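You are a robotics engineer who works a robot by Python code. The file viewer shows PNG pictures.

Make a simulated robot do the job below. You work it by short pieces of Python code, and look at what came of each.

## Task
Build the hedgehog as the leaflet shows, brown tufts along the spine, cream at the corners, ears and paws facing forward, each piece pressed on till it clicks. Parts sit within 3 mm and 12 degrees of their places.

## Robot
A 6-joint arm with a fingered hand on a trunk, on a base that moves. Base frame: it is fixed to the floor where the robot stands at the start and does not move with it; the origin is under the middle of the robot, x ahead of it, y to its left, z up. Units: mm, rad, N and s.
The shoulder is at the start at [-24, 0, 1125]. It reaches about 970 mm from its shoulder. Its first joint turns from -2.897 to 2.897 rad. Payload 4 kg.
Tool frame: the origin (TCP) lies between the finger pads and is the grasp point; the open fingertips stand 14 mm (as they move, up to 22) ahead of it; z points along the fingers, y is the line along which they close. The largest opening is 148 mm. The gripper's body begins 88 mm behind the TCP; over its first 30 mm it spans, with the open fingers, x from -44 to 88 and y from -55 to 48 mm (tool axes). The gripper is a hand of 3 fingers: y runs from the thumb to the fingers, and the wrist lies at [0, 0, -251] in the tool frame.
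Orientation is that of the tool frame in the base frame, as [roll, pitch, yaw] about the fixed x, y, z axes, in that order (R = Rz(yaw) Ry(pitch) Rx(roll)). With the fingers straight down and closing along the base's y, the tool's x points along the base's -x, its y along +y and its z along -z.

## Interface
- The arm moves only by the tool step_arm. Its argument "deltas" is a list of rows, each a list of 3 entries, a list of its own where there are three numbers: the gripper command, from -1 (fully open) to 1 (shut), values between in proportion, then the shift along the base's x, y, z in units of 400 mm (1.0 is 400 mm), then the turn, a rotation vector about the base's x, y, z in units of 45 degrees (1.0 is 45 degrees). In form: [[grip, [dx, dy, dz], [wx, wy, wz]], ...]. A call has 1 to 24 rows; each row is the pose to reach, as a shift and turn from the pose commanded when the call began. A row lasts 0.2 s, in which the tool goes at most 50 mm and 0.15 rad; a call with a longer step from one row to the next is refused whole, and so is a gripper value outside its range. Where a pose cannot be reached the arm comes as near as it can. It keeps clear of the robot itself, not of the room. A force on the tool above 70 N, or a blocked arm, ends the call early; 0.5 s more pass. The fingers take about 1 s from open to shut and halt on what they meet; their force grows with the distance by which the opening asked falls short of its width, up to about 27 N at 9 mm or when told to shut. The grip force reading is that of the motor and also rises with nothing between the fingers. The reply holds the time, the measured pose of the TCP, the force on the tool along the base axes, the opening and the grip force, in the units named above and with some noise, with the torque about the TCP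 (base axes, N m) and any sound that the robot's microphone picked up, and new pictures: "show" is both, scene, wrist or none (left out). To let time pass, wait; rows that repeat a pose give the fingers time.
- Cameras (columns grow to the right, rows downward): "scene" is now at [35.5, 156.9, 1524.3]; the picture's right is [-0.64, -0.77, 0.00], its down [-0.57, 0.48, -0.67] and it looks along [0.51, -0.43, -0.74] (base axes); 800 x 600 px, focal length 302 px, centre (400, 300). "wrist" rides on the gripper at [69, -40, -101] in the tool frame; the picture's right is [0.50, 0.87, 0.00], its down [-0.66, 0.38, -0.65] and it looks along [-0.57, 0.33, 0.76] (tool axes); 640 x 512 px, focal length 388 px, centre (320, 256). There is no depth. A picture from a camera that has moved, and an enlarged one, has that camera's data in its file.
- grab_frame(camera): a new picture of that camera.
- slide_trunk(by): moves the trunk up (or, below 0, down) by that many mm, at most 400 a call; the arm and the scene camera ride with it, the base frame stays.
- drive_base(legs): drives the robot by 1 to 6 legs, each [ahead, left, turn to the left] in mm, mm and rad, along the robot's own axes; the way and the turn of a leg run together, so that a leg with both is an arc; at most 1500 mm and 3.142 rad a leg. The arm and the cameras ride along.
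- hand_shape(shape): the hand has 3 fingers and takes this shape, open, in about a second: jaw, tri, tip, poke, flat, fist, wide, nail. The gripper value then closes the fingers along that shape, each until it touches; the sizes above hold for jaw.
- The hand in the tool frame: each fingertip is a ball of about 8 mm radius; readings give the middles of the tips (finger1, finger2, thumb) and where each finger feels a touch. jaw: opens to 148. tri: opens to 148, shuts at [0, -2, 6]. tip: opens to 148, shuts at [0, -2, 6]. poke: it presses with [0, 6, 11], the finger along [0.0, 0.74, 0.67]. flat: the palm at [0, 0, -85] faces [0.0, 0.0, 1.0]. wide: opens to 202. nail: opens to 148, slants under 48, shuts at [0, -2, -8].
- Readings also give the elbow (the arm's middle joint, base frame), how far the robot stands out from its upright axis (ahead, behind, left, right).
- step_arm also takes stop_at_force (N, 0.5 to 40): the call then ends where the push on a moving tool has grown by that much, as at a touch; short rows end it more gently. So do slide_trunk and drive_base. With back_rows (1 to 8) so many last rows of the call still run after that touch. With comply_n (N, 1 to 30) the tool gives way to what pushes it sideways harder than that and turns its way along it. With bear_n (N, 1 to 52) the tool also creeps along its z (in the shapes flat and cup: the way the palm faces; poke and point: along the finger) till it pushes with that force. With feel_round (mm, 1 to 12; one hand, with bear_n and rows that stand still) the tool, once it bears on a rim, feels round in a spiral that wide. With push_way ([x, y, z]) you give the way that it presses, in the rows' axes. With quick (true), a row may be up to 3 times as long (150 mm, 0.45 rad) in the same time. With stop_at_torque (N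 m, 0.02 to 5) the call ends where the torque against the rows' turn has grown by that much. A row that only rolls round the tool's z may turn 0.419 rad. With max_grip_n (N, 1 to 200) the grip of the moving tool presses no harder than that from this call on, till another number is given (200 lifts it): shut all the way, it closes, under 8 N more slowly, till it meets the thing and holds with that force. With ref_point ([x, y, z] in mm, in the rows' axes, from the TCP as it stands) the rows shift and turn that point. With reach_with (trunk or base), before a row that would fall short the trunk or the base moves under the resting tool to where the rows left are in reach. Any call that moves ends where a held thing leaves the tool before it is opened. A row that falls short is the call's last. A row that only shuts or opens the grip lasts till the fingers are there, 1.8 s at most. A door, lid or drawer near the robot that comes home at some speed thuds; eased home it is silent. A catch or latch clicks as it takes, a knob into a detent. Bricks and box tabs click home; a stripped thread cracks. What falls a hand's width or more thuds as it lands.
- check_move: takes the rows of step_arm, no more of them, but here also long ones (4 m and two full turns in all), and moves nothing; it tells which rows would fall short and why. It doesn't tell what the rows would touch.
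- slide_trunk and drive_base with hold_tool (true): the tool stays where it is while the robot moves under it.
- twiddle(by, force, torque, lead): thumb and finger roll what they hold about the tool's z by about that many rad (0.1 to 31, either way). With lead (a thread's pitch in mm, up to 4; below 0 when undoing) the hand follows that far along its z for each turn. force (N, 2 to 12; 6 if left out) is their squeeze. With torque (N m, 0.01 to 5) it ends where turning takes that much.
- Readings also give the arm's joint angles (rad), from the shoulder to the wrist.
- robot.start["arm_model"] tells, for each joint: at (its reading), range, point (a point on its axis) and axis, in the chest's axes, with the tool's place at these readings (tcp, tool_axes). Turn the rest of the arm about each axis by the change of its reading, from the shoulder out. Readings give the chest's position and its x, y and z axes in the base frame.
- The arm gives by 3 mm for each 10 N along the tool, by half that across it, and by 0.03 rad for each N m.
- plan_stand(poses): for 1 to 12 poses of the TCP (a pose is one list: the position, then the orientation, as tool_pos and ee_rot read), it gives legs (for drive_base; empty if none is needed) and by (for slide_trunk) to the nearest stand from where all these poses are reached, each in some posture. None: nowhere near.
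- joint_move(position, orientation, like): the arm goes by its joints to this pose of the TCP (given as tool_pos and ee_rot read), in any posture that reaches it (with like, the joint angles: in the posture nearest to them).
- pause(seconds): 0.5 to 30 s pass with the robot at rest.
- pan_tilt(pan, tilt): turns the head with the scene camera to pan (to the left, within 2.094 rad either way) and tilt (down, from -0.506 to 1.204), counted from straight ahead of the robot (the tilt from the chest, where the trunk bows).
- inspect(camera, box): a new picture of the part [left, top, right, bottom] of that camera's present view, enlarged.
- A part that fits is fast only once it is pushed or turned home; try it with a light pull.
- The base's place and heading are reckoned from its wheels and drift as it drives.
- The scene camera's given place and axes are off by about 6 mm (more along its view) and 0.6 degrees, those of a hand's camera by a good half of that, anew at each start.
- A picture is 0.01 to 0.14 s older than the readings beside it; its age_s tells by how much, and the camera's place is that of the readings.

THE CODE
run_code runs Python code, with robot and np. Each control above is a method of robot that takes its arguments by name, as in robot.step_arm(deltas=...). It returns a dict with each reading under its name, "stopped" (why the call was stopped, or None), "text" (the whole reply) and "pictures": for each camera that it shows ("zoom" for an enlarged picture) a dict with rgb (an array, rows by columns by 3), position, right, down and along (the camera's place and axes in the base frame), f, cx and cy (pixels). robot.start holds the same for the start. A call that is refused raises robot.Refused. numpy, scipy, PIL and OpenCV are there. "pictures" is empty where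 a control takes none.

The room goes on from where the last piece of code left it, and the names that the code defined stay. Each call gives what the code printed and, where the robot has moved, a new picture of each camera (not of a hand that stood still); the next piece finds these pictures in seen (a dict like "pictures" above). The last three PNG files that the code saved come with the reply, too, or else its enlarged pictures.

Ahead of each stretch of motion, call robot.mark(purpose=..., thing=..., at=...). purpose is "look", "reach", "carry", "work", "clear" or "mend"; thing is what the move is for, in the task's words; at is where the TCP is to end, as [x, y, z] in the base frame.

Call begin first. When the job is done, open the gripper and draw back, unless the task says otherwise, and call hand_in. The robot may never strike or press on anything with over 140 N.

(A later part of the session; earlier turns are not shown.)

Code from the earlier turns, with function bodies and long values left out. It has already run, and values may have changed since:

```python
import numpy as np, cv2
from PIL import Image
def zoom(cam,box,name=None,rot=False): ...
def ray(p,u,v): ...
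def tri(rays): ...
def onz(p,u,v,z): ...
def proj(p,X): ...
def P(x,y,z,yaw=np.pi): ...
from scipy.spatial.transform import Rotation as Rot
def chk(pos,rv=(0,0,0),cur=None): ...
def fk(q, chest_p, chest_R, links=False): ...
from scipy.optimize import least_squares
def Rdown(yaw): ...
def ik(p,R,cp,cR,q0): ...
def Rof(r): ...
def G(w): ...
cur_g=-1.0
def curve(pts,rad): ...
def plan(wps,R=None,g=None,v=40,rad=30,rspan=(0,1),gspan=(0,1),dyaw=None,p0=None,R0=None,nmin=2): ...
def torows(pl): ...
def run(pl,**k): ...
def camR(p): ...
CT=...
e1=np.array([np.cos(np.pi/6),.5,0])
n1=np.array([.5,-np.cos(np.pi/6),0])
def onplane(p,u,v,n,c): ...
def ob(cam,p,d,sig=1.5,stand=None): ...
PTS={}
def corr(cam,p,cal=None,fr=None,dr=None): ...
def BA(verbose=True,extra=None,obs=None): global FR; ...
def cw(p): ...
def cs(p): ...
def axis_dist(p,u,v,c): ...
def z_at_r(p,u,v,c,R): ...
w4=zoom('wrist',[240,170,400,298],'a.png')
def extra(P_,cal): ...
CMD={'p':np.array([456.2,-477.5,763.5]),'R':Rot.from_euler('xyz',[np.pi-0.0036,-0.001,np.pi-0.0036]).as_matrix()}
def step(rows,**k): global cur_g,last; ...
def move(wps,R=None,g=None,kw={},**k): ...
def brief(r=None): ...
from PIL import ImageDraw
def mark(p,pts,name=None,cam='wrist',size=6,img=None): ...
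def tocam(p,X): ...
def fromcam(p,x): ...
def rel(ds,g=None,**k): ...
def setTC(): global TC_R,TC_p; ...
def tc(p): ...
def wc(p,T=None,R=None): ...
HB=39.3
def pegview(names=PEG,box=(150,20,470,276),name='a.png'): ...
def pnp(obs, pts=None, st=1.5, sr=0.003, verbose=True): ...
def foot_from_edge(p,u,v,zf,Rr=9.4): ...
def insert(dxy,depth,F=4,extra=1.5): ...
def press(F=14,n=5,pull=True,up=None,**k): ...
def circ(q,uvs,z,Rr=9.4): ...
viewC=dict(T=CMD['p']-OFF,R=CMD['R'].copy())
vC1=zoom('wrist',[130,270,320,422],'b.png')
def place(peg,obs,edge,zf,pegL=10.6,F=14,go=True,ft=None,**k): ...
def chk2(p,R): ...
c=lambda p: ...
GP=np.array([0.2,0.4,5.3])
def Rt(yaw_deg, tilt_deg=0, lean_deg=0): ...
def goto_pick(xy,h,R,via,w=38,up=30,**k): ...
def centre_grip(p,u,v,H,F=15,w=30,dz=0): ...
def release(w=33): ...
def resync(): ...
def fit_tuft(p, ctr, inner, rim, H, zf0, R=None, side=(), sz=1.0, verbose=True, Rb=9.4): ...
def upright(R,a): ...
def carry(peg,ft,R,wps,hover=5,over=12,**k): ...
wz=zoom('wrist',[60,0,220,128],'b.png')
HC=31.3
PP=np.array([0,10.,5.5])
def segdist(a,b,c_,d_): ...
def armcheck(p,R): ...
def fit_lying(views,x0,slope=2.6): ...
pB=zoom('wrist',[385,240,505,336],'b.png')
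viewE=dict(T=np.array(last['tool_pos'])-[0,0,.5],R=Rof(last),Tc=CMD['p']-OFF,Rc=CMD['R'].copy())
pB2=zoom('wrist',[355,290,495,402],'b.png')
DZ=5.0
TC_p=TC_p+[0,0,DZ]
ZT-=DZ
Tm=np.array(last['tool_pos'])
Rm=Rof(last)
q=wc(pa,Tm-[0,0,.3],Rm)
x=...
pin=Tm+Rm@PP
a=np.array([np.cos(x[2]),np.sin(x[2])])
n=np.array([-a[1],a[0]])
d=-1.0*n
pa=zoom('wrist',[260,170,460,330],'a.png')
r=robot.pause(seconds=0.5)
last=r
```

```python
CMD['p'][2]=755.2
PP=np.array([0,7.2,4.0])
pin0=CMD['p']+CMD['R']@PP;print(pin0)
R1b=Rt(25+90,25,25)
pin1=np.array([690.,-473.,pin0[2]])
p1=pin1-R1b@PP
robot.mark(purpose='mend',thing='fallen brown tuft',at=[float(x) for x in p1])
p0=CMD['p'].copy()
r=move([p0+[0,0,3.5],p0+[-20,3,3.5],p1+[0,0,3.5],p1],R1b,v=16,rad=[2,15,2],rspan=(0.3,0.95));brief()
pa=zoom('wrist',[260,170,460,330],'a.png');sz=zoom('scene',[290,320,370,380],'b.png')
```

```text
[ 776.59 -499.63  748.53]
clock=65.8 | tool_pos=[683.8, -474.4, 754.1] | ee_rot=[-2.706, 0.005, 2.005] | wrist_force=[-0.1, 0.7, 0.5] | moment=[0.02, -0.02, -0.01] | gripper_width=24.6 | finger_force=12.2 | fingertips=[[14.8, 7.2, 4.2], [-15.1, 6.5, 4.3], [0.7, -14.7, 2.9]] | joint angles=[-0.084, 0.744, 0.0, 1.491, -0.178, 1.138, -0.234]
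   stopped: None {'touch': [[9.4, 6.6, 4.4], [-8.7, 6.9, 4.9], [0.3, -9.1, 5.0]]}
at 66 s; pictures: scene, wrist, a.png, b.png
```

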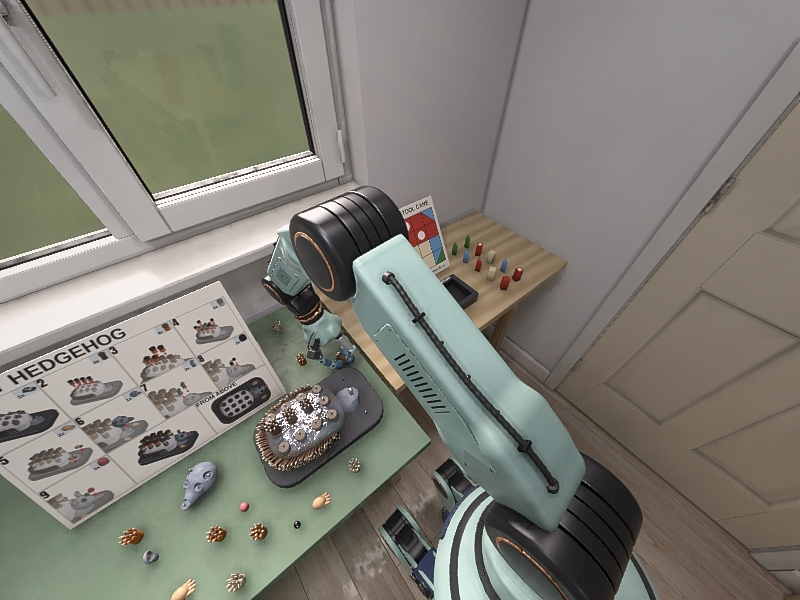

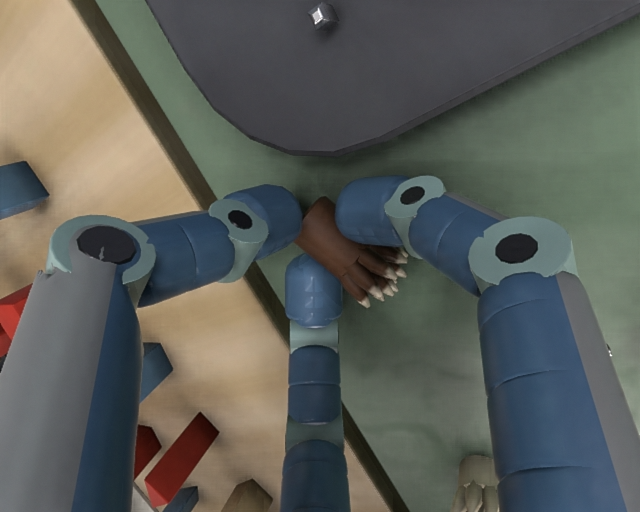

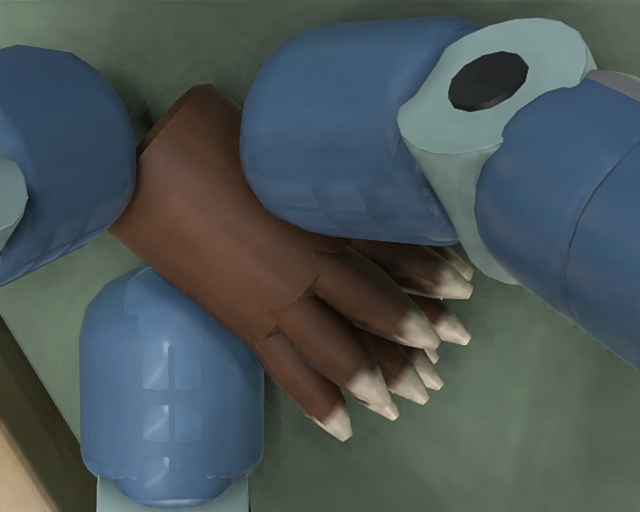

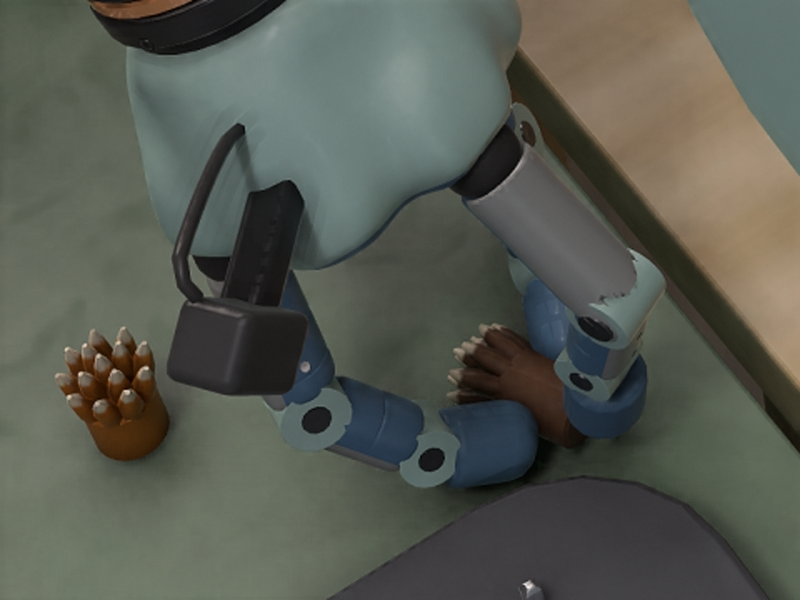

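```python
CMD['p'][2]=754.6
Rc=CMD['R'].copy()
foot=CMD['p']+Rc@np.array([0,-5,13.]);print('foot',foot)
sa=25;sv=np.array([np.cos(np.radians(sa)),np.sin(np.radians(sa))])
r=step([[G(31),[0,0,1.5/400],[0,0,0]],[G(31),[0,0,1.5/400],[0,0,0]]]);brief()
R2=Rt(sa+90,50,sa)
PO=np.array([0,11.7,5.6])
pin2=np.r_[foot[:2]+(19+1.0)*sv,ZT+13.5]
p2=pin2-R2@PO;armcheck(p2,R2)
# turn about the line through the two fingertips
pinA=CMD['p']+Rc@PO;print('pin now',pinA,'to',pin2)
pl=[];N=6
for i in range(1,N+1):
    u=0.5-0.5*np.cos(np.pi*i/N);Ri=Rt(sa+90,25+25*u,sa);pi_=pinA+(pin2-pinA)*min(1,u*1.5)-Ri@PO
    pl.append((G(31),pi_-CMD['p'],Rot.from_matrix(Ri@Rc.T)))
r=run(pl);brief()
Rk=CMD['R'].copy();xy=CMD['p'][:2].copy()
r=rel([[0,0,-z] for z in np.arange(1,7.1,1)],stop_at_force=2.0);brief()
CMD['R']=Rk;CMD['p'][:2]=xy
tips=np.array(r['tool_pos'])+np.array(r['fingertips'])@Rof(r).T;print(tips)
pa=zoom('wrist',[240,150,440,310],'a.png');sz=zoom('scene',[290,320,370,380],'b.png')
```

```text
foot [ 676.53 -479.28  744.93]
clock=66.5 | tool_pos=[682.8, -473.8, 756.3] | ee_rot=[-2.706, 0.005, 2.005] | wrist_force=[0.5, -1.2, -0.4] | moment=[0.01, -0.01, 0.04] | gripper_width=28.3 | finger_force=0.1 | fingertips=[[17.2, 8.0, 4.5], [-16.7, 7.4, 4.1], [0.4, -17.2, 3.8]] | joint angles=[-0.084, 0.742, 0.0, 1.491, -0.178, 1.14, -0.236]
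q [-0.13  1.09  0.    0.93 -0.26  1.78 -0.24] err 0.0 wrist [ 865.76 -391.04  922.8 ] forearm-leaflet 75 hand-leaflet 94
pin now [ 693.08 -471.56  746.08] to [ 694.66 -470.83  749.05]
clock=68.1 | tool_pos=[689.4, -470.5, 762.4] | ee_rot=[-2.268, -0.003, 2.009] | wrist_force=[0.1, 0.5, 0.7] | moment=[0.01, 0.0, 0.01] | gripper_width=29.9 | finger_force=0.1 | fingertips=[[19.9, 10.5, 5.8], [-20.0, 10.9, 5.9], [0.1, -23.0, 5.9]] | joint angles=[-0.129, 1.08, 0.0, 0.946, -0.255, 1.775, -0.236]
clock=69.9 | tool_pos=[690.0, -471.4, 756.5] | ee_rot=[-2.272, -0.002, 2.011] | wrist_force=[0.7, -0.2, 2.0] | moment=[-0.01, 0.0, -0.01] | gripper_width=29.8 | finger_force=0.1 | fingertips=[[19.9, 10.5, 5.8], [-20.0, 10.9, 5.9], [0.1, -23.0, 5.9]] | joint angles=[-0.129, 1.093, 0.0, 0.939, -0.253, 1.768, -0.236]
   stopped: None {'touch': [[23.3, 18.4, 11.8], [-23.1, 18.0, 11.3], None]}
[[ 683.63 -452.38  744.78]
 [ 700.8  -488.4   744.33]
 [ 672.47 -479.58  770.27]]
at 70 s; pictures: scene, wrist, a.png, b.png
```

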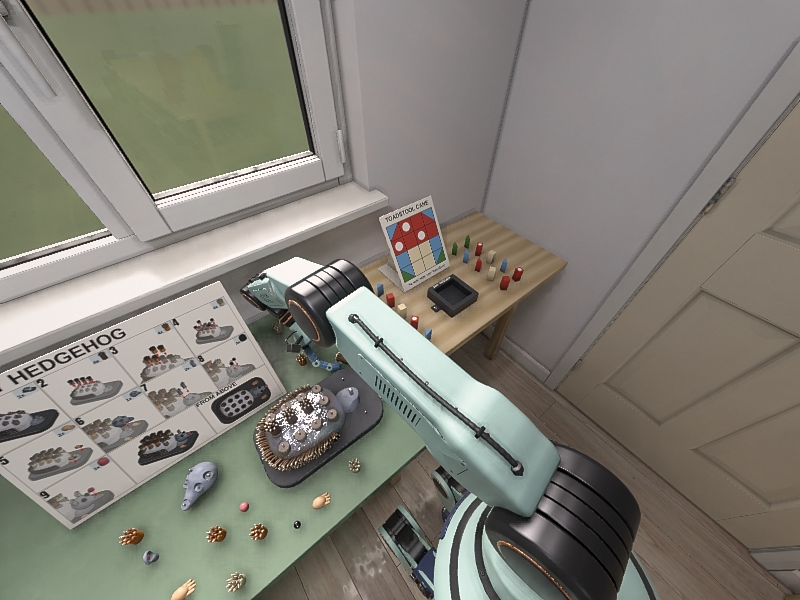

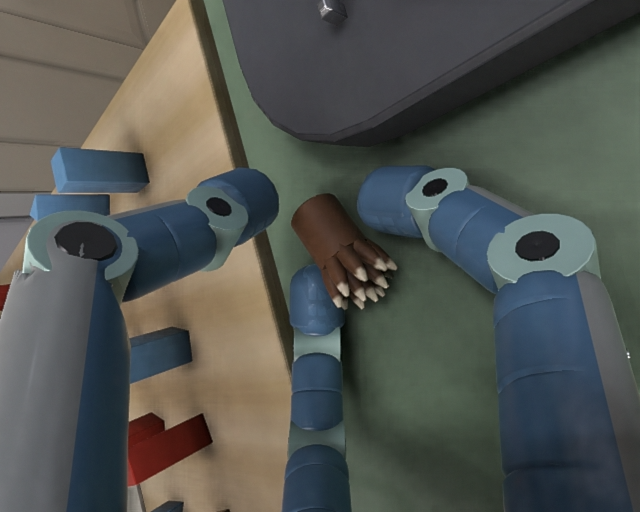

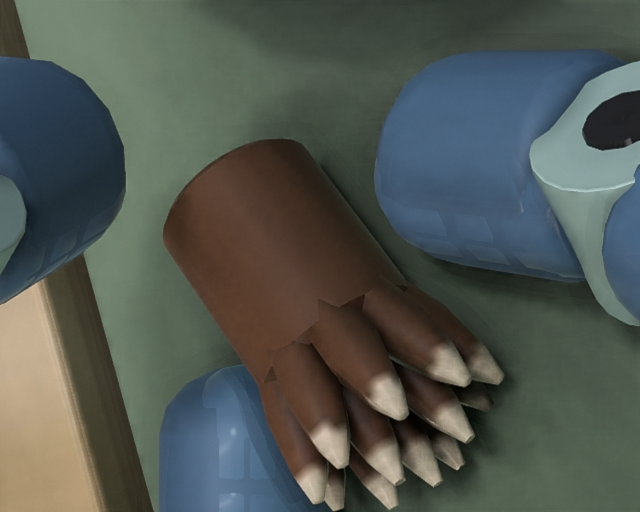

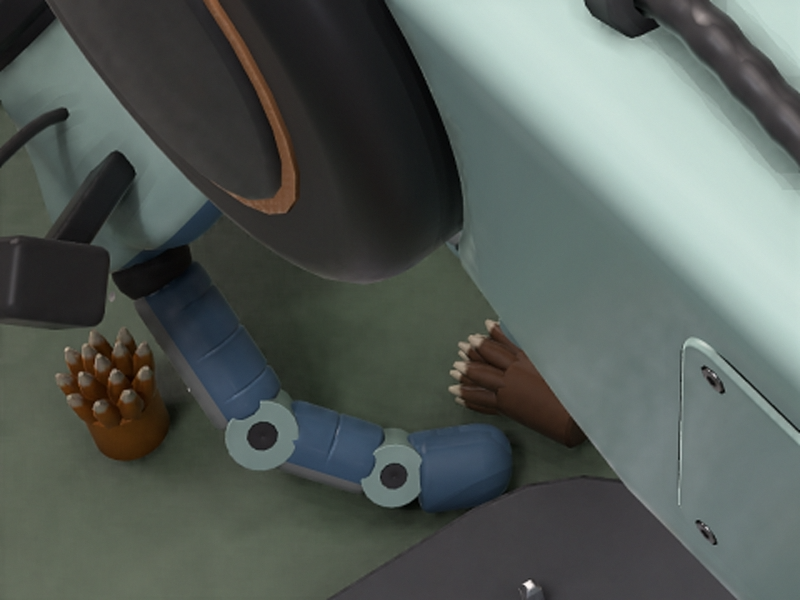

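```python
Tm=np.array(last['tool_pos']);Rm=Rof(last)
q=wc(pa,Tm-[0,0,.0],Rm)
x=fit_lying([(q,[(170,250),(210,312),(250,372),(312,154),(355,215),(400,280)],[(164,228),(185,187),(225,154),(270,139),(295,141)])],[676,-479,.43])
a=np.array([np.cos(x[2]),np.sin(x[2])]);n=np.array([-a[1],a[0]])
for nm,pp in [('open',[0,10.7,5.8]),('touch',[0,10,5.7]),('squeezed',[0,7.2,4.2])]:
    pin=Tm+Rm@np.array(pp);print(nm,'along',(pin[:2]-x[:2])@a,'lateral',(pin[:2]-x[:2])@n,'height',pin[2]-ZT)
for r_ in (17,15,13):
    t=Tm+Rm@np.array([0,-r_,4.5]);print('thumb',r_,(t[:2]-x[:2])@a,t[2]-ZT)
```

```text
foot [ 674.25 -478.8 ] dir 22.65431921695096 res [ 0.19  0.13 -0.05  0.2   0.12 -0.03  0.1   0.07  0.04  0.09  0.06]
open along 19.857961522377728 lateral 0.8969881219198732 height 9.028894988970706
touch along 19.483201988795077 lateral 0.8789835189149058 height 9.628253918377368
squeezed along 18.82385654791092 lateral 0.8431972328359008 height 12.735339841121345
thumb 17 2.9998428235822017 31.032164076639333
thumb 15 4.288686346401695 29.504034721221956
thumb 13 5.577529869221211 27.975905365804692
at 70 s; pictures: none, as the robot has not moved
```

```python
d=np.r_[-0.8*n,0.5]/400;d=list(map(float,d))
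r=step([[G(24),d,[0,0,0]],[G(20.5),d,[0,0,0]],[G(20.5),d,[0,0,0]]],max_grip_n=10);brief()
pa=zoom('wrist',[240,150,440,310],'a.png')
```

```text
clock=71.1 | tool_pos=[690.4, -471.7, 755.8] | ee_rot=[-2.27, -0.002, 2.007] | wrist_force=[0.3, -0.3, 0.4] | moment=[0.01, 0.0, 0.0] | gripper_width=23.9 | finger_force=10.0 | fingertips=[[14.3, 6.4, 3.4], [-15.8, 6.5, 3.8], [0.2, -13.6, 2.4]] | joint angles=[-0.129, 1.094, 0.0, 0.934, -0.255, 1.772, -0.237]
   stopped: None {'mean force': [0.11, -0.53, -0.2], 'touch': [[9.4, 6.0, 4.1], [-9.9, 5.7, 4.4], [0.1, -8.1, 7.1]]}
at 71 s; pictures: scene, wrist, a.png
```

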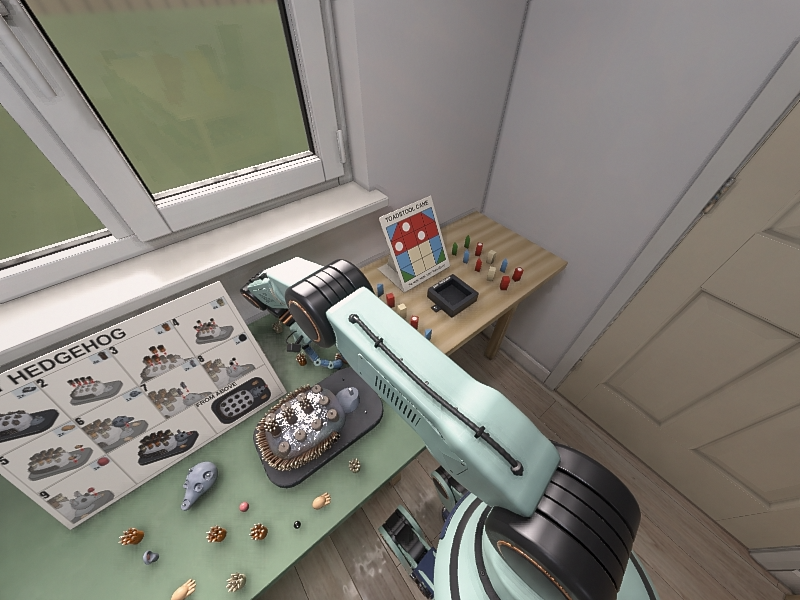

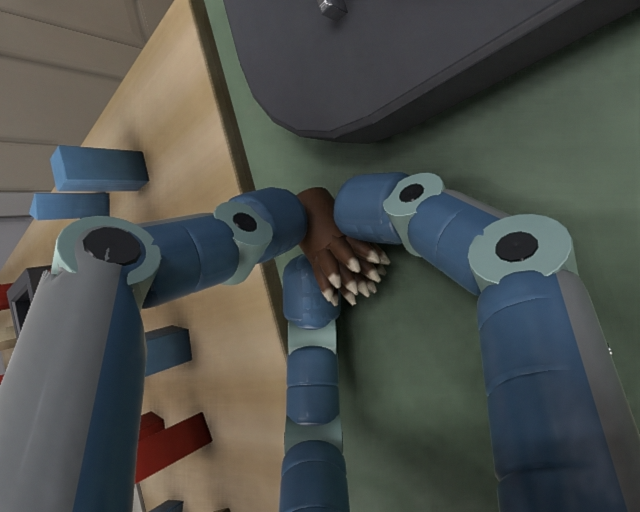

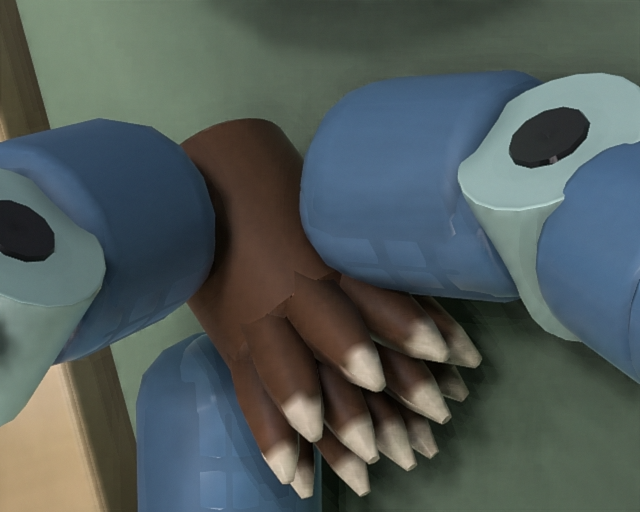

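```python
CMD['p']=np.array([690.6,-471.7,755.5]);pA=pa
PP=np.array([-0.3,6.4,3.6])
def swing(Rfun,pins,N,ref):
    Rc=CMD['R'].copy();c_,s_=curve([CMD['p']+Rc@ref]+list(pins),30);pl=[]
    t=np.arange(1,N+1)/N;a=0.25;tt=np.linspace(0,1,401);vel=np.minimum(1,np.minimum(tt/a,(1-tt)/a))+0.1;U=np.cumsum(vel);U=(U-U[0])/(U[-1]-U[0])
    for u in np.interp(t,tt,U):
        Ri=Rfun(u);pi_=np.array([np.interp(u*s_[-1],s_,c_[:,k]) for k in range(3)])-Ri@ref
        pl.append((cur_g,pi_-CMD['p'],Rot.from_matrix(Ri@Rc.T)))
    return pl
pin=CMD['p']+CMD['R']@PP
robot.mark(purpose='mend',thing='fallen brown tuft',at=[695,-465,768])
pl=swing(lambda u:Rt(115,50*(1-u),25),[pin+[4,4,15]],9,PP)
r=run(pl);brief()
pb=zoom('wrist',[240,150,440,310],'a.png');sz=zoom('scene',[300,330,370,382],'b.png')
```

```text
clock=73.4 | tool_pos=[690.0, -471.3, 767.5] | ee_rot=[-3.141, 0.001, 2.01] | wrist_force=[-0.3, 0.5, -1.0] | moment=[-0.02, 0.02, -0.02] | gripper_width=24.4 | finger_force=10.2 | fingertips=[[14.3, 6.4, 3.4], [-14.4, 6.7, 3.6], [0.3, -13.1, 2.3]] | joint angles=[-0.016, 0.506, 0.0, 1.874, -0.005, 0.572, -0.415]
   stopped: None {'touch': [[9.8, 6.7, 3.5], [-10.5, 7.0, 3.6], [1.2, -7.4, 5.6]]}
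at 73 s; pictures: scene, wrist, a.png, b.png
```

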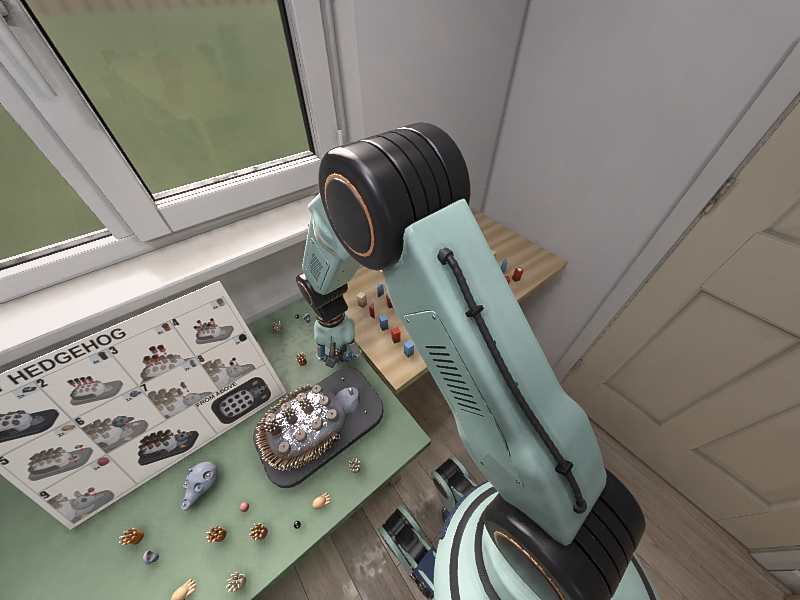

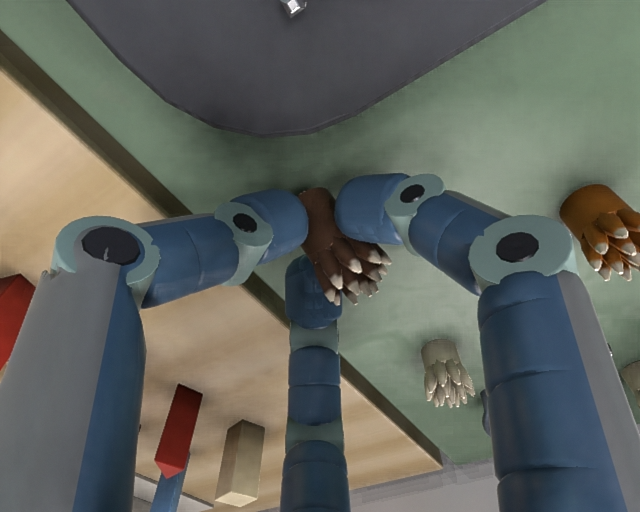

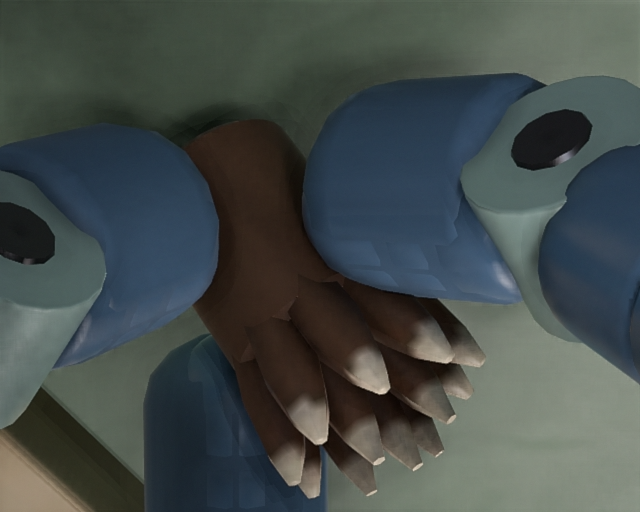

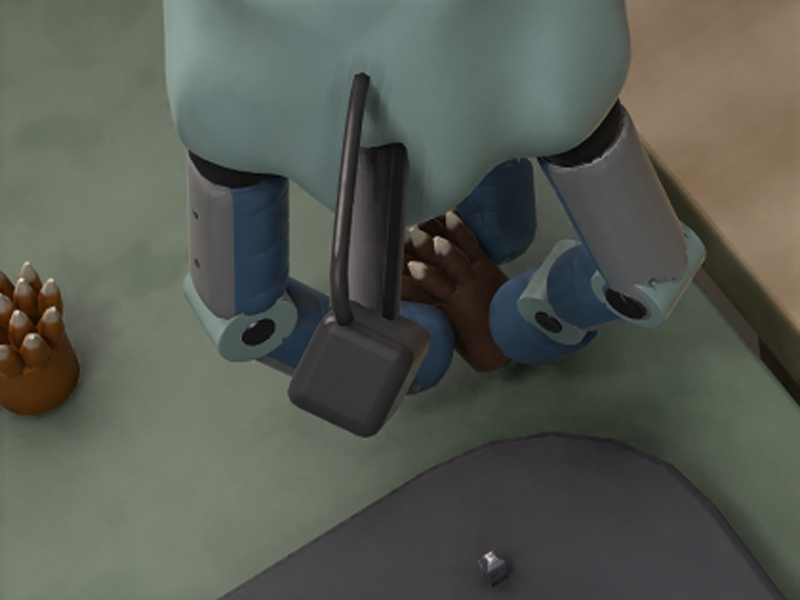

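```python
pz=zoom('wrist',[310,245,400,317],'b.png')
# outer ring of spike tips, from the first tuft standing on the table
q=cw(w4);cA=PTS['bA']+[0,0,DZ]
outer=[(265,277),(372,279),(447,330),(460,402),(406,461),(316,483),(227,461),(173,402),(187,329)]
def f(x):
    pts=np.array([proj(q,cA+[x[0]*np.cos(x[2]+k*2*np.pi/9),x[0]*np.sin(x[2]+k*2*np.pi/9),-x[1]]) for k in range(9)])
    return np.concatenate([pts[np.argmin(np.linalg.norm(pts-uv,axis=1))]-uv for uv in outer])
s=min((least_squares(f,[11,3,ph]) for ph in (0,.2,.4,.6)),key=lambda s:s.cost);print(s.x,s.fun)
print([np.degrees(np.arctan2(*(PTS[k]-PTS['bA'])[1::-1])) for k in ('bA1','bA2','bA3','bA4')],np.degrees(s.x[2]))
```

```text
[11.23  4.41 -0.19] [-1.03 -0.22 -2.34 -1.47 -0.43 -0.43 -2.11  1.16 -0.92  1.59 -0.34  1.44 -0.52  0.33  1.33 -0.86 -0.52 -1.28]
[np.float64(-135.41736429261948), np.float64(-47.75468454083977), np.float64(134.24090170526773), np.float64(44.73277077485828)] -10.69940376504448
at 73 s; pictures: b.png
```

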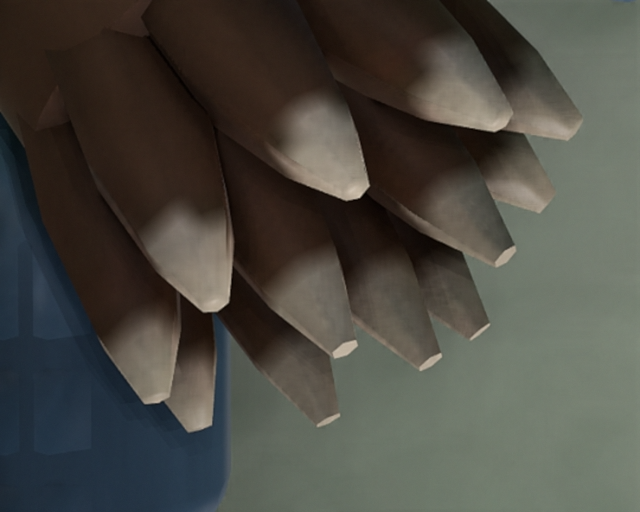

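```python
def fit_tuft(tips,rimv,H,zf0=None,R=None,sz=1.0,a0=None,f0=None,verbose=True,Rb=9.4):
    # tips=(pic,ctr,inner,outer); rimv=(pic,rim,side); pose in the tool frame
    R=CMD['R'] if R is None else R
    a0=R.T@np.array([0,0,1.]) if a0 is None else np.array(a0)/np.linalg.norm(a0)
    f0=GP-a0*(zf0-5.3) if f0 is None else np.array(f0,float)
    b1=np.cross(a0,[1,0,0]);b1/=np.linalg.norm(b1);b2=np.cross(a0,b1)
    def frame(x):
        a=a0+x[3]*b1+x[4]*b2;a/=np.linalg.norm(a);e1=np.cross(a,[1,0,0]);e1/=np.linalg.norm(e1);return x[:3],a,e1,np.cross(a,e1)
    def f(x):
        ft,a,e1,e2=frame(x);out=[]
        p,ctr,inner,outer=tips;q=tc(p)
        if ctr is not None: out+=list(proj(q,ft+a*H)-ctr)
        for obs_,rr,dz,n,ph,w in ((inner,5.8,1.1,4,x[5],1),(outer,11.2,4.4,9,x[6],.5)):
            pts=np.array([proj(q,ft+a*(H-dz)+rr*(np.cos(ph+k*2*np.pi/n)*e1+np.sin(ph+k*2*np.pi/n)*e2)) for k in range(n)])
            for uv in obs_: out+=list((pts[np.argmin(np.linalg.norm(pts-uv,axis=1))]-uv)*w)
        if rimv:
            p,rim,side=rimv;q=tc(p);sc=q['f']/150*.7
            th=np.linspace(0,2*np.pi,721)[:,None];ring=ft+a*0.3+Rb*(np.cos(th)*e1+np.sin(th)*e2)
            for uv in rim:
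                o,d=ray(q,*uv);X=o+d*((ft-o)@a)/(d@a);out.append((np.linalg.norm(X-ft)-Rb)*sc*min(1,abs(d@a)/.75))
            for uv in side:
                o,d=ray(q,*uv);n=np.cross(d,a);n/=np.linalg.norm(n);out.append((abs((ft-o)@n)-Rb)*sc)
        out.append(((ft-f0)@a0)/sz*1.5)
        return np.array(out)
    best=min((least_squares(f,np.r_[f0,0,0,ph,po],x_scale=[1,1,1,.03,.03,.1,.1]) for ph in (0,.4,.8,1.2) for po in ((0,.23,.46) if tips[3] else (0,))),key=lambda s:s.cost)
    ft,a,_,_=frame(best.x);aw=R@a
    if verbose: print('foot(tool)',ft,'expected',f0,'axis tool',a,'world',aw,'tilt deg',round(np.degrees(np.arccos(aw[2])),1),'rms',round(np.sqrt((best.fun**2).mean()),2))
    return ft,a
a0=np.array([0,np.sin(np.radians(35)),-np.cos(np.radians(35))])
ft,ax=fit_tuft((pz,(430,362),[(344,349),(505,256),(328,420),(480,332)],[(215,305),(358,193),(503,122),(576,129),(548,204),(155,399),(200,428)]),
   (pb,[(192,141),(215,127),(250,120),(275,123)],[(198,306),(235,360),(290,140),(303,161)]),HB,a0=a0,f0=PP-19*a0,sz=3)
th=np.array([0.3,-13.3,2.3]);print('thumb along',(th-ft)@ax,'radial',np.linalg.norm(np.cross(th-ft,ax)),'pinch along',(PP-ft)@ax)
RP=upright(Rt(180,30,270),ax);pT=PTS['M3']+[0,0,-10.6]-RP@ft
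print(Rot.from_matrix(RP).as_euler('xyz'),pT);armcheck(pT,RP);print(chk2(pT+[0,0,15],RP))
for nm,pt in dict(thumb=th,tDIP=[0,-32,-10],tPIP=[0,-48,-42],f1=[14.3,6.4,3.5],f1DIP=[29,16,-11],f1PIP=[43,25,-42],cam=TC_p).items(): print(nm,pT+RP@np.array(pt))
```

```text
foot(tool) [ 1.36 -5.65 18.74] expected [-0.3  -4.5  19.16] axis tool [-0.01  0.6  -0.8 ] world [0.55 0.25 0.8 ] tilt deg 36.9 rms 1.34
thumb along 8.554016965805893 radial 16.025807129535018 pinch along 19.35079496176981
[2.5  0.01 3.14] [ 586.58 -378.47  840.86]
q [ 0.14  0.3   0.    2.23  1.    0.82 -2.55] err 0.0 wrist [ 585.31 -529.04 1041.33] forearm-leaflet 315 hand-leaflet 161
every row is in reach
thumb [ 586.33 -387.72  831.04]
tDIP [ 586.63 -410.06  829.64]
tPIP [ 586.53 -442.08  845.61]
f1 [ 572.28 -371.25  841.83]
f1DIP [ 557.47 -372.28  859.1 ]
f1PIP [ 543.29 -383.7   889.21]
cam [ 516.26 -467.49  893.73]
at 73 s; pictures: scene, wrist
```

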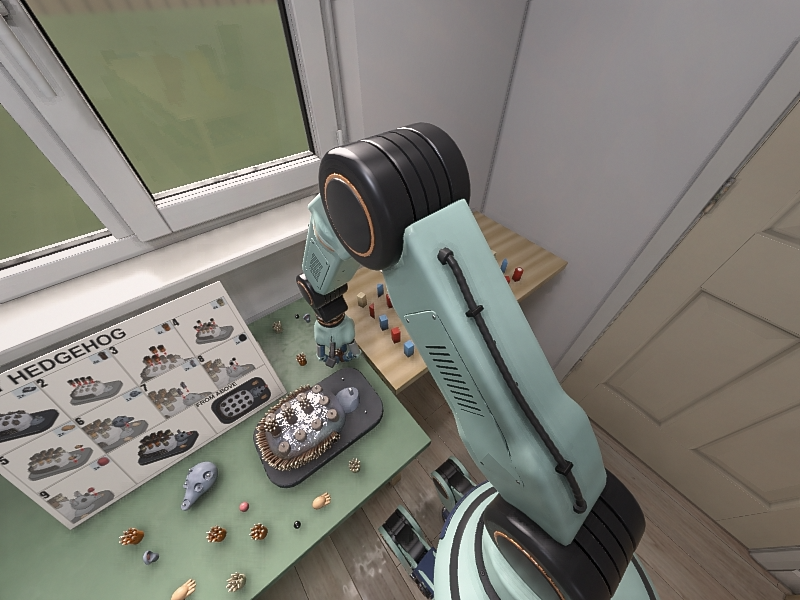

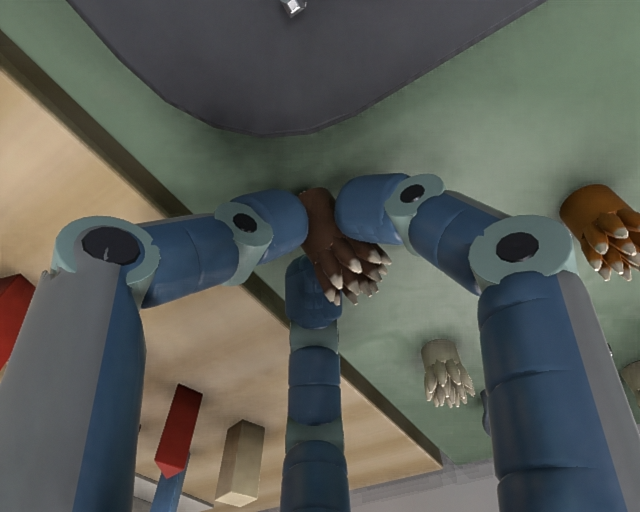

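```python
OFF=np.array([-0.5,0.,0.5])
THING='brown tuft'
P_=PTS['M3']+OFF-RP@ft+[0,0,6]
robot.mark(purpose='carry',thing=THING,at=[float(x) for x in P_-[0,0,16]])
x0,y0=CMD['p'][:2]
r=move([[x0-3,y0+3,868],P_+[8,-12,12],P_],RP,v=30,rad=[50,10],rspan=(0.03,0.9));brief()
pa=pegview(box=(230,60,550,316));pc=zoom('wrist',[260,160,420,288],'c.png');pz=zoom('wrist',[310,245,400,317],'b.png')
```

```text
clock=76.9 | tool_pos=[585.8, -380.4, 858.7] | ee_rot=[2.494, 0.009, 3.138] | wrist_force=[-0.2, 0.1, 0.2] | moment=[0.0, -0.03, 0.0] | gripper_width=23.8 | finger_force=9.8 | fingertips=[[14.3, 6.4, 3.4], [-14.8, 5.1, 4.4], [0.2, -11.6, 2.5]] | joint angles=[0.14, 0.25, 0.0, 2.227, 0.97, 0.848, -2.506]
   stopped: None {'touch': [[10.4, 6.2, 4.1], [-9.2, 5.9, 3.5], [-0.5, -5.9, 6.9]]}
at 77 s; pictures: scene, wrist, a.png, c.png, b.png
```

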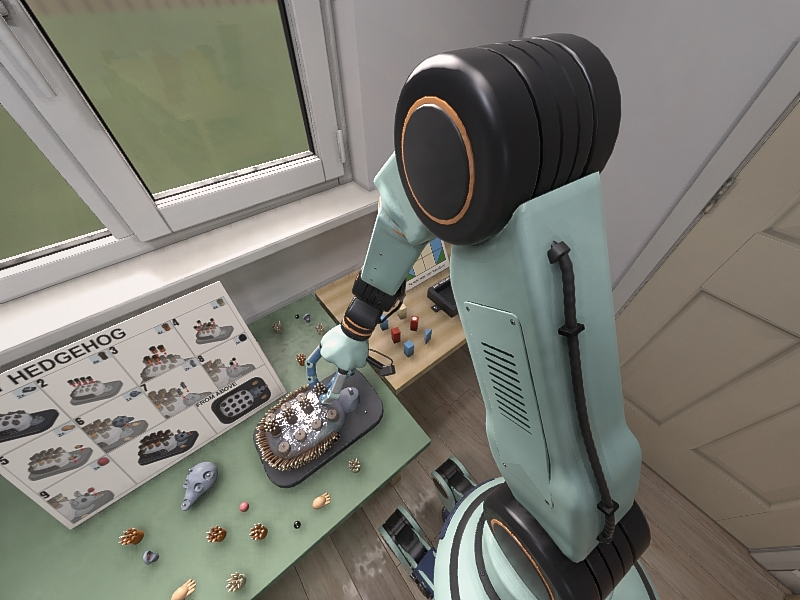

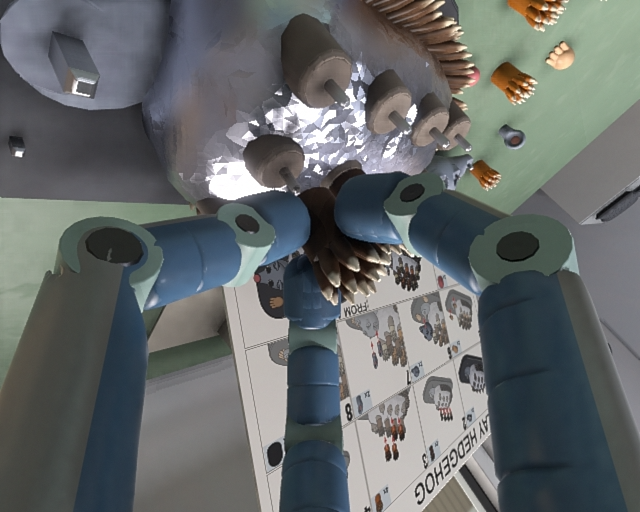

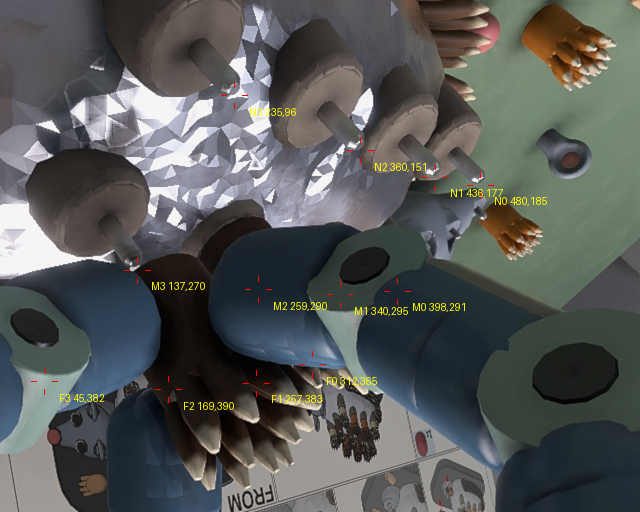

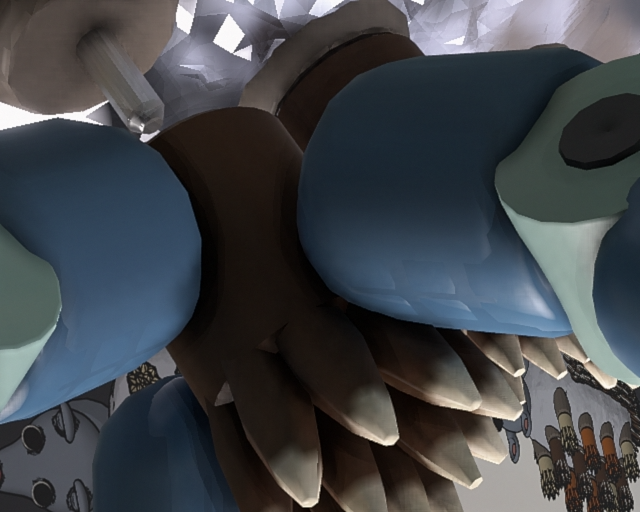

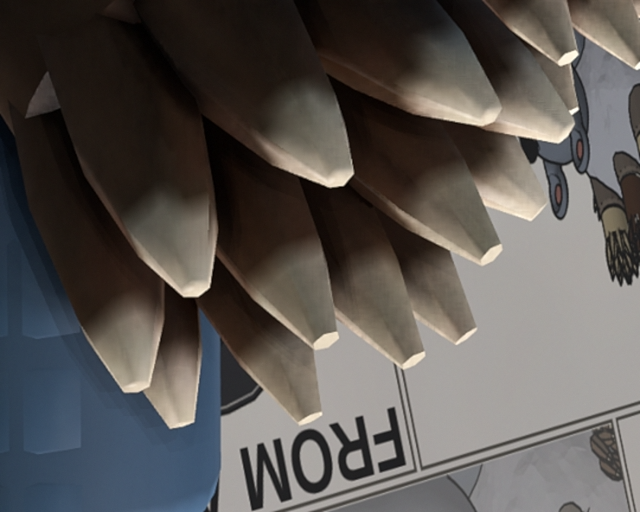

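```python
pn=pegview(box=(320,60,490,196));pm=pegview(names=['neck','PF'],box=(0,40,160,168),name='b.png')
ft,ax=fit_tuft((pz,(414,360),[(325,341),(491,254),(311,418),(466,336)],[(196,290),(342,179),(489,117),(566,130),(540,211),(136,387),(182,423)]),
   (pc,[(155,142),(190,117),(232,107),(265,111)],[(170,350),(200,400),(280,123),(300,148)]),HB,a0=ax,f0=ft,sz=1.5)
```

```text
foot(tool) [ 1.24 -5.03 19.54] expected [ 1.36 -5.65 18.74] axis tool [-0.    0.56 -0.83] world [-0.   -0.05  1.  ] tilt deg 2.7 rms 1.49
at 77 s; pictures: a.png, b.png
```

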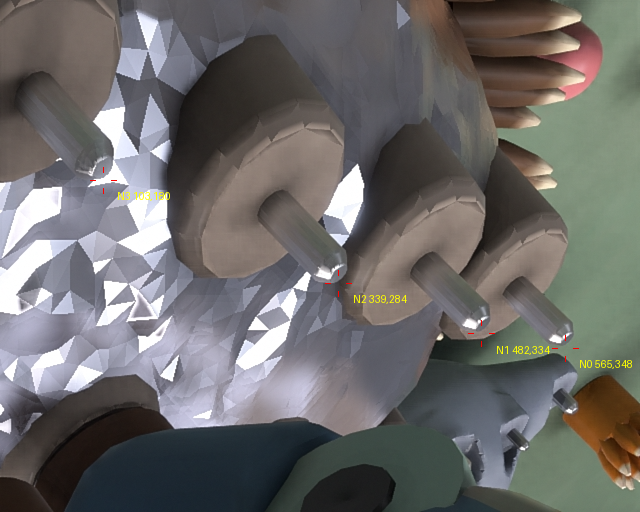

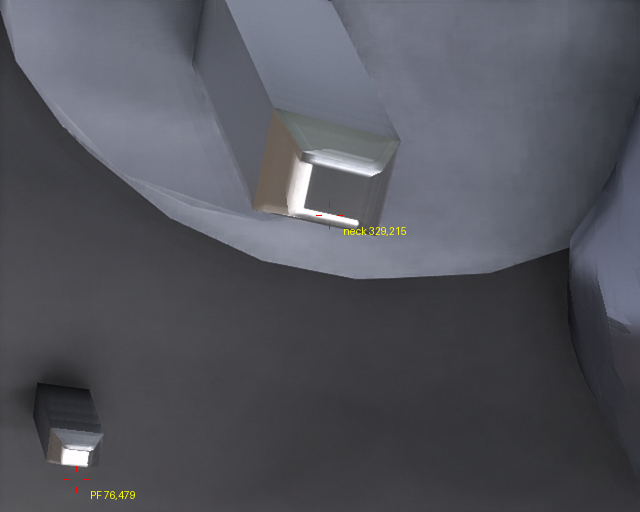

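```python
T,R=pnp([(pn,{'N3':(100,165),'N2':(334,270),'N1':(478,321),'N0':(563,336)}),(pc,{'M3':(146,126)}),(pm,{'neck':(334,192),'PF':(75,457)})],st=2.5,sr=0.006)
print('to peg',PTS['M3']-(T+R@ft),'top',T+R@(ft+ax*HB))
sz=zoom('scene',[280,375,350,428]);im=Image.fromarray(sz['rgb']);d=ImageDraw.Draw(im);q=corr('scene',sz)
pts={n:PTS[n]+[0,0,DZ] for n in ['N3','N2','N1','F2','F3','M3']};pts['top']=T+R@(ft+ax*HB)+[0,0,DZ];pts['M2top']=PTS['M2']+[0,0,DZ-10.6+HB];pts['M1top']=PTS['M1']+[0,0,DZ-10.6+HB]
for n_,X in pts.items():
    u,v=proj(q,X);d.ellipse([u-3,v-3,u+3,v+3],outline=(255,0,0));d.text((u+8,v+8),f"{n_} {u:.0f},{v:.0f}",fill=(255,255,0))
im.save('a.png')
```

```text
pnp dT [ 0.26 -0.42  1.79] dR [ 0.95 -8.14 -0.5 ] res px [-0.64  0.2   0.53  0.26 -0.65  0.76 -1.62  1.61  4.54 -2.94 -3.61  1.03  1.91 -0.43]
to peg [-0.54 -0.57 -7.52] top [ 585.46 -373.03  879.86]
at 77 s; pictures: a.png
```

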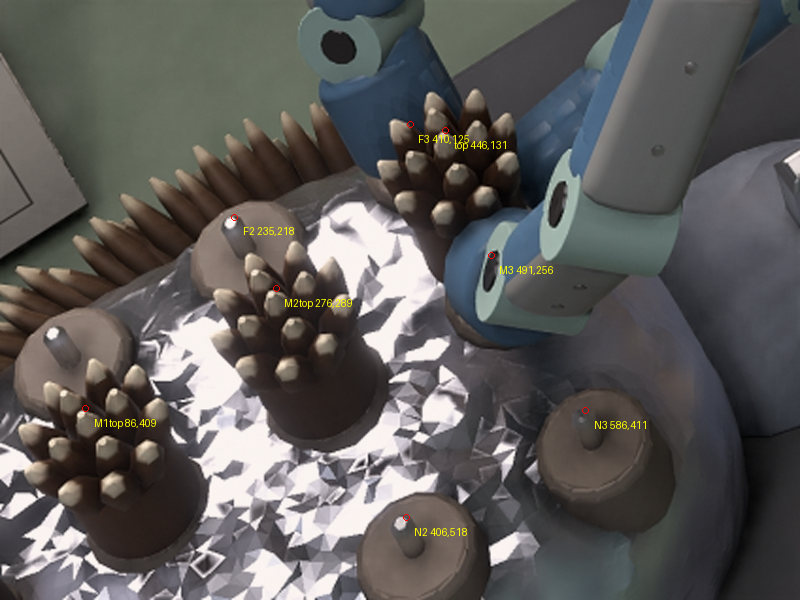

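```python
Rn_=upright(R,ax);dR=Rot.from_matrix(Rn_@R.T)
base=(R@ft-Rn_@ft)+np.array([-0.5,-0.6,0]);print(dR.as_rotvec(),base)
rv=list(map(float,dR.as_rotvec()/(np.pi/4)))
robot.mark(purpose='work',thing=THING,at=[float(x) for x in CMD['p']+base-[0,0,18]])
z0=last['tool_pos'][2]
r=step([[cur_g,list(map(float,(base*.6-[0,0,1])/400)),[x*.6 for x in rv]],[cur_g,list(map(float,(base-[0,0,2.5])/400)),rv]])
Rk=CMD['R'].copy()
r=insert([0,0],15.6,F=3.5,extra=0.5);CMD['R']=Rk;brief();print('went',z0+base[2]-r['tool_pos'][2])
pc=zoom('wrist',[260,160,420,288],'c.png');sz=zoom('scene',[280,375,350,428],'a.png')
```

```text
[-0.05  0.01 -0.  ] [-0.31  0.3   0.34]
clock=80.1 | tool_pos=[584.4, -380.2, 841.6] | ee_rot=[2.546, -0.006, 3.141] | wrist_force=[0.7, -0.3, 0.8] | moment=[0.01, 0.02, 0.02] | gripper_width=23.8 | finger_force=9.8 | fingertips=[[14.4, 6.9, 4.2], [-15.1, 7.1, 3.6], [-0.4, -11.1, 1.9]] | joint angles=[0.11, 0.276, 0.0, 2.225, 0.948, 0.784, -2.473]
   stopped: stopped in row 7: the force on the tool changed by as much as was asked; the commanded pose now lies on the row's line, as far along as the tool got {'touch': [[9.7, 7.0, 3.1], [-9.3, 6.5, 3.9], [0.0, -4.6, 4.7]], 'heard': 'snap', 'stopped in row 7': "the force on the tool changed by as much as was asked; the commanded pose now lies on the row's line, as far along as the tool got"}
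went 17.435936794327176
at 80 s; pictures: scene, wrist, c.png, a.png
```

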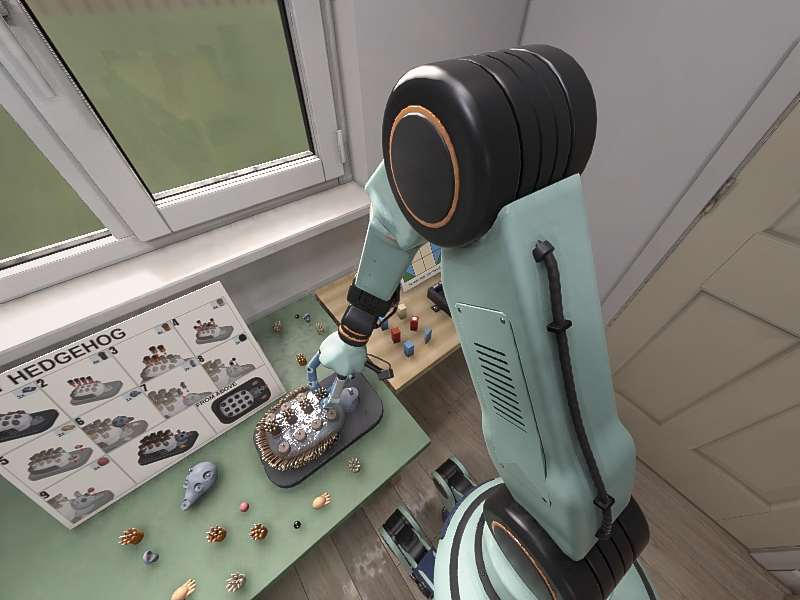

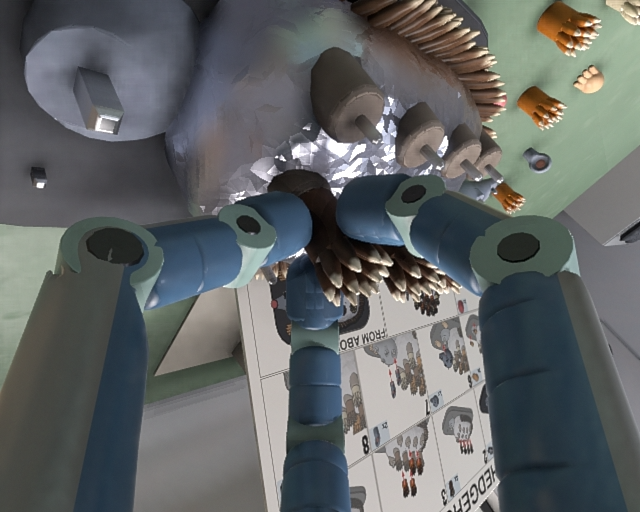

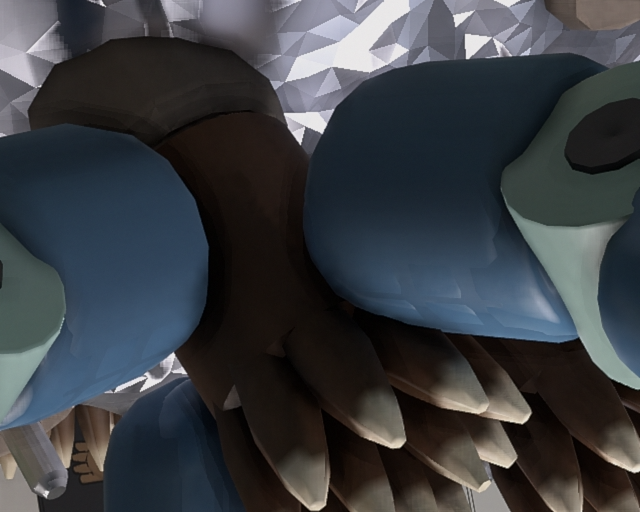

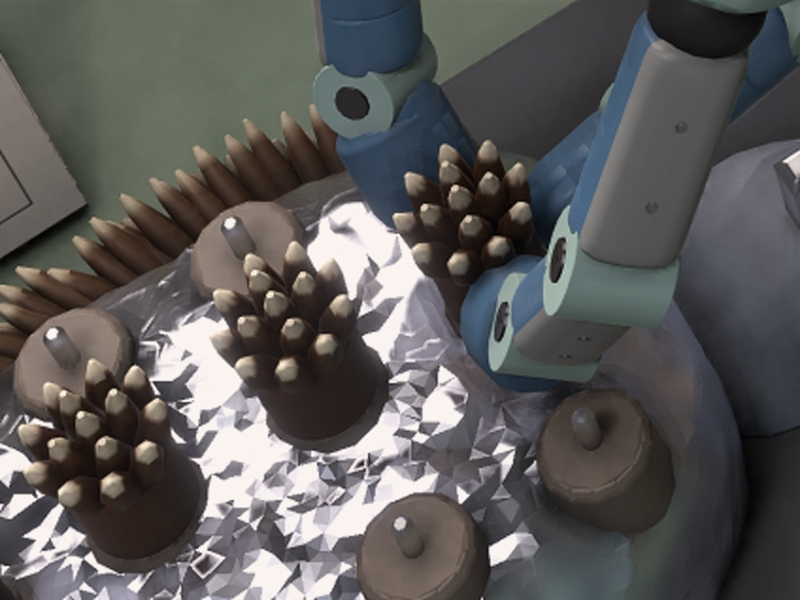

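```python
r=rel([[0,0,1.2],[0,0,2.4],[0,0,2.4],[0,0,2.4]]);brief()
if r['mean force'][2]<-0.7:
    robot.mark(purpose='clear',thing=THING,at=[float(x) for x in CMD['p']+[0,0,50]])
    release(35)
q=tc(dict(CT));
for nm,uv in dict(DIP=(412,198),PIP=(508,252),DIP38=(447,184),PIP38=(553,244)).items():
    print(nm,[(round(float(X@e1),1),round(float(X[2]),1)) for X in [onplane(q,*uv,n1,c_) for c_ in (8,10)]])
```

```text
clock=80.9 | tool_pos=[584.6, -378.5, 842.4] | ee_rot=[2.548, -0.005, 3.141] | wrist_force=[-1.0, 0.3, -4.7] | moment=[-0.06, 0.0, 0.03] | gripper_width=23.8 | finger_force=9.3 | fingertips=[[15.2, 5.8, 3.3], [-15.1, 7.1, 3.6], [0.3, -12.5, 2.4]] | joint angles=[0.108, 0.272, 0.0, 2.225, 0.944, 0.784, -2.468]
   stopped: None {'mean force': [-0.43, -0.1, -5.04], 'touch': [[10.4, 7.1, 3.9], [-9.2, 6.3, 3.7], [0.3, -6.0, 6.4]]}
released [584.6, -378.5, 842.1] [0.4, 0.9, 0.7] 34.1
DIP [(33.8, -6.8), (34.0, -9.8)]
PIP [(48.0, -37.7), (47.8, -39.6)]
DIP38 [(43.3, -7.6), (43.2, -10.5)]
PIP38 [(55.5, -39.8), (55.0, -41.7)]
at 83 s; pictures: scene, wrist
```

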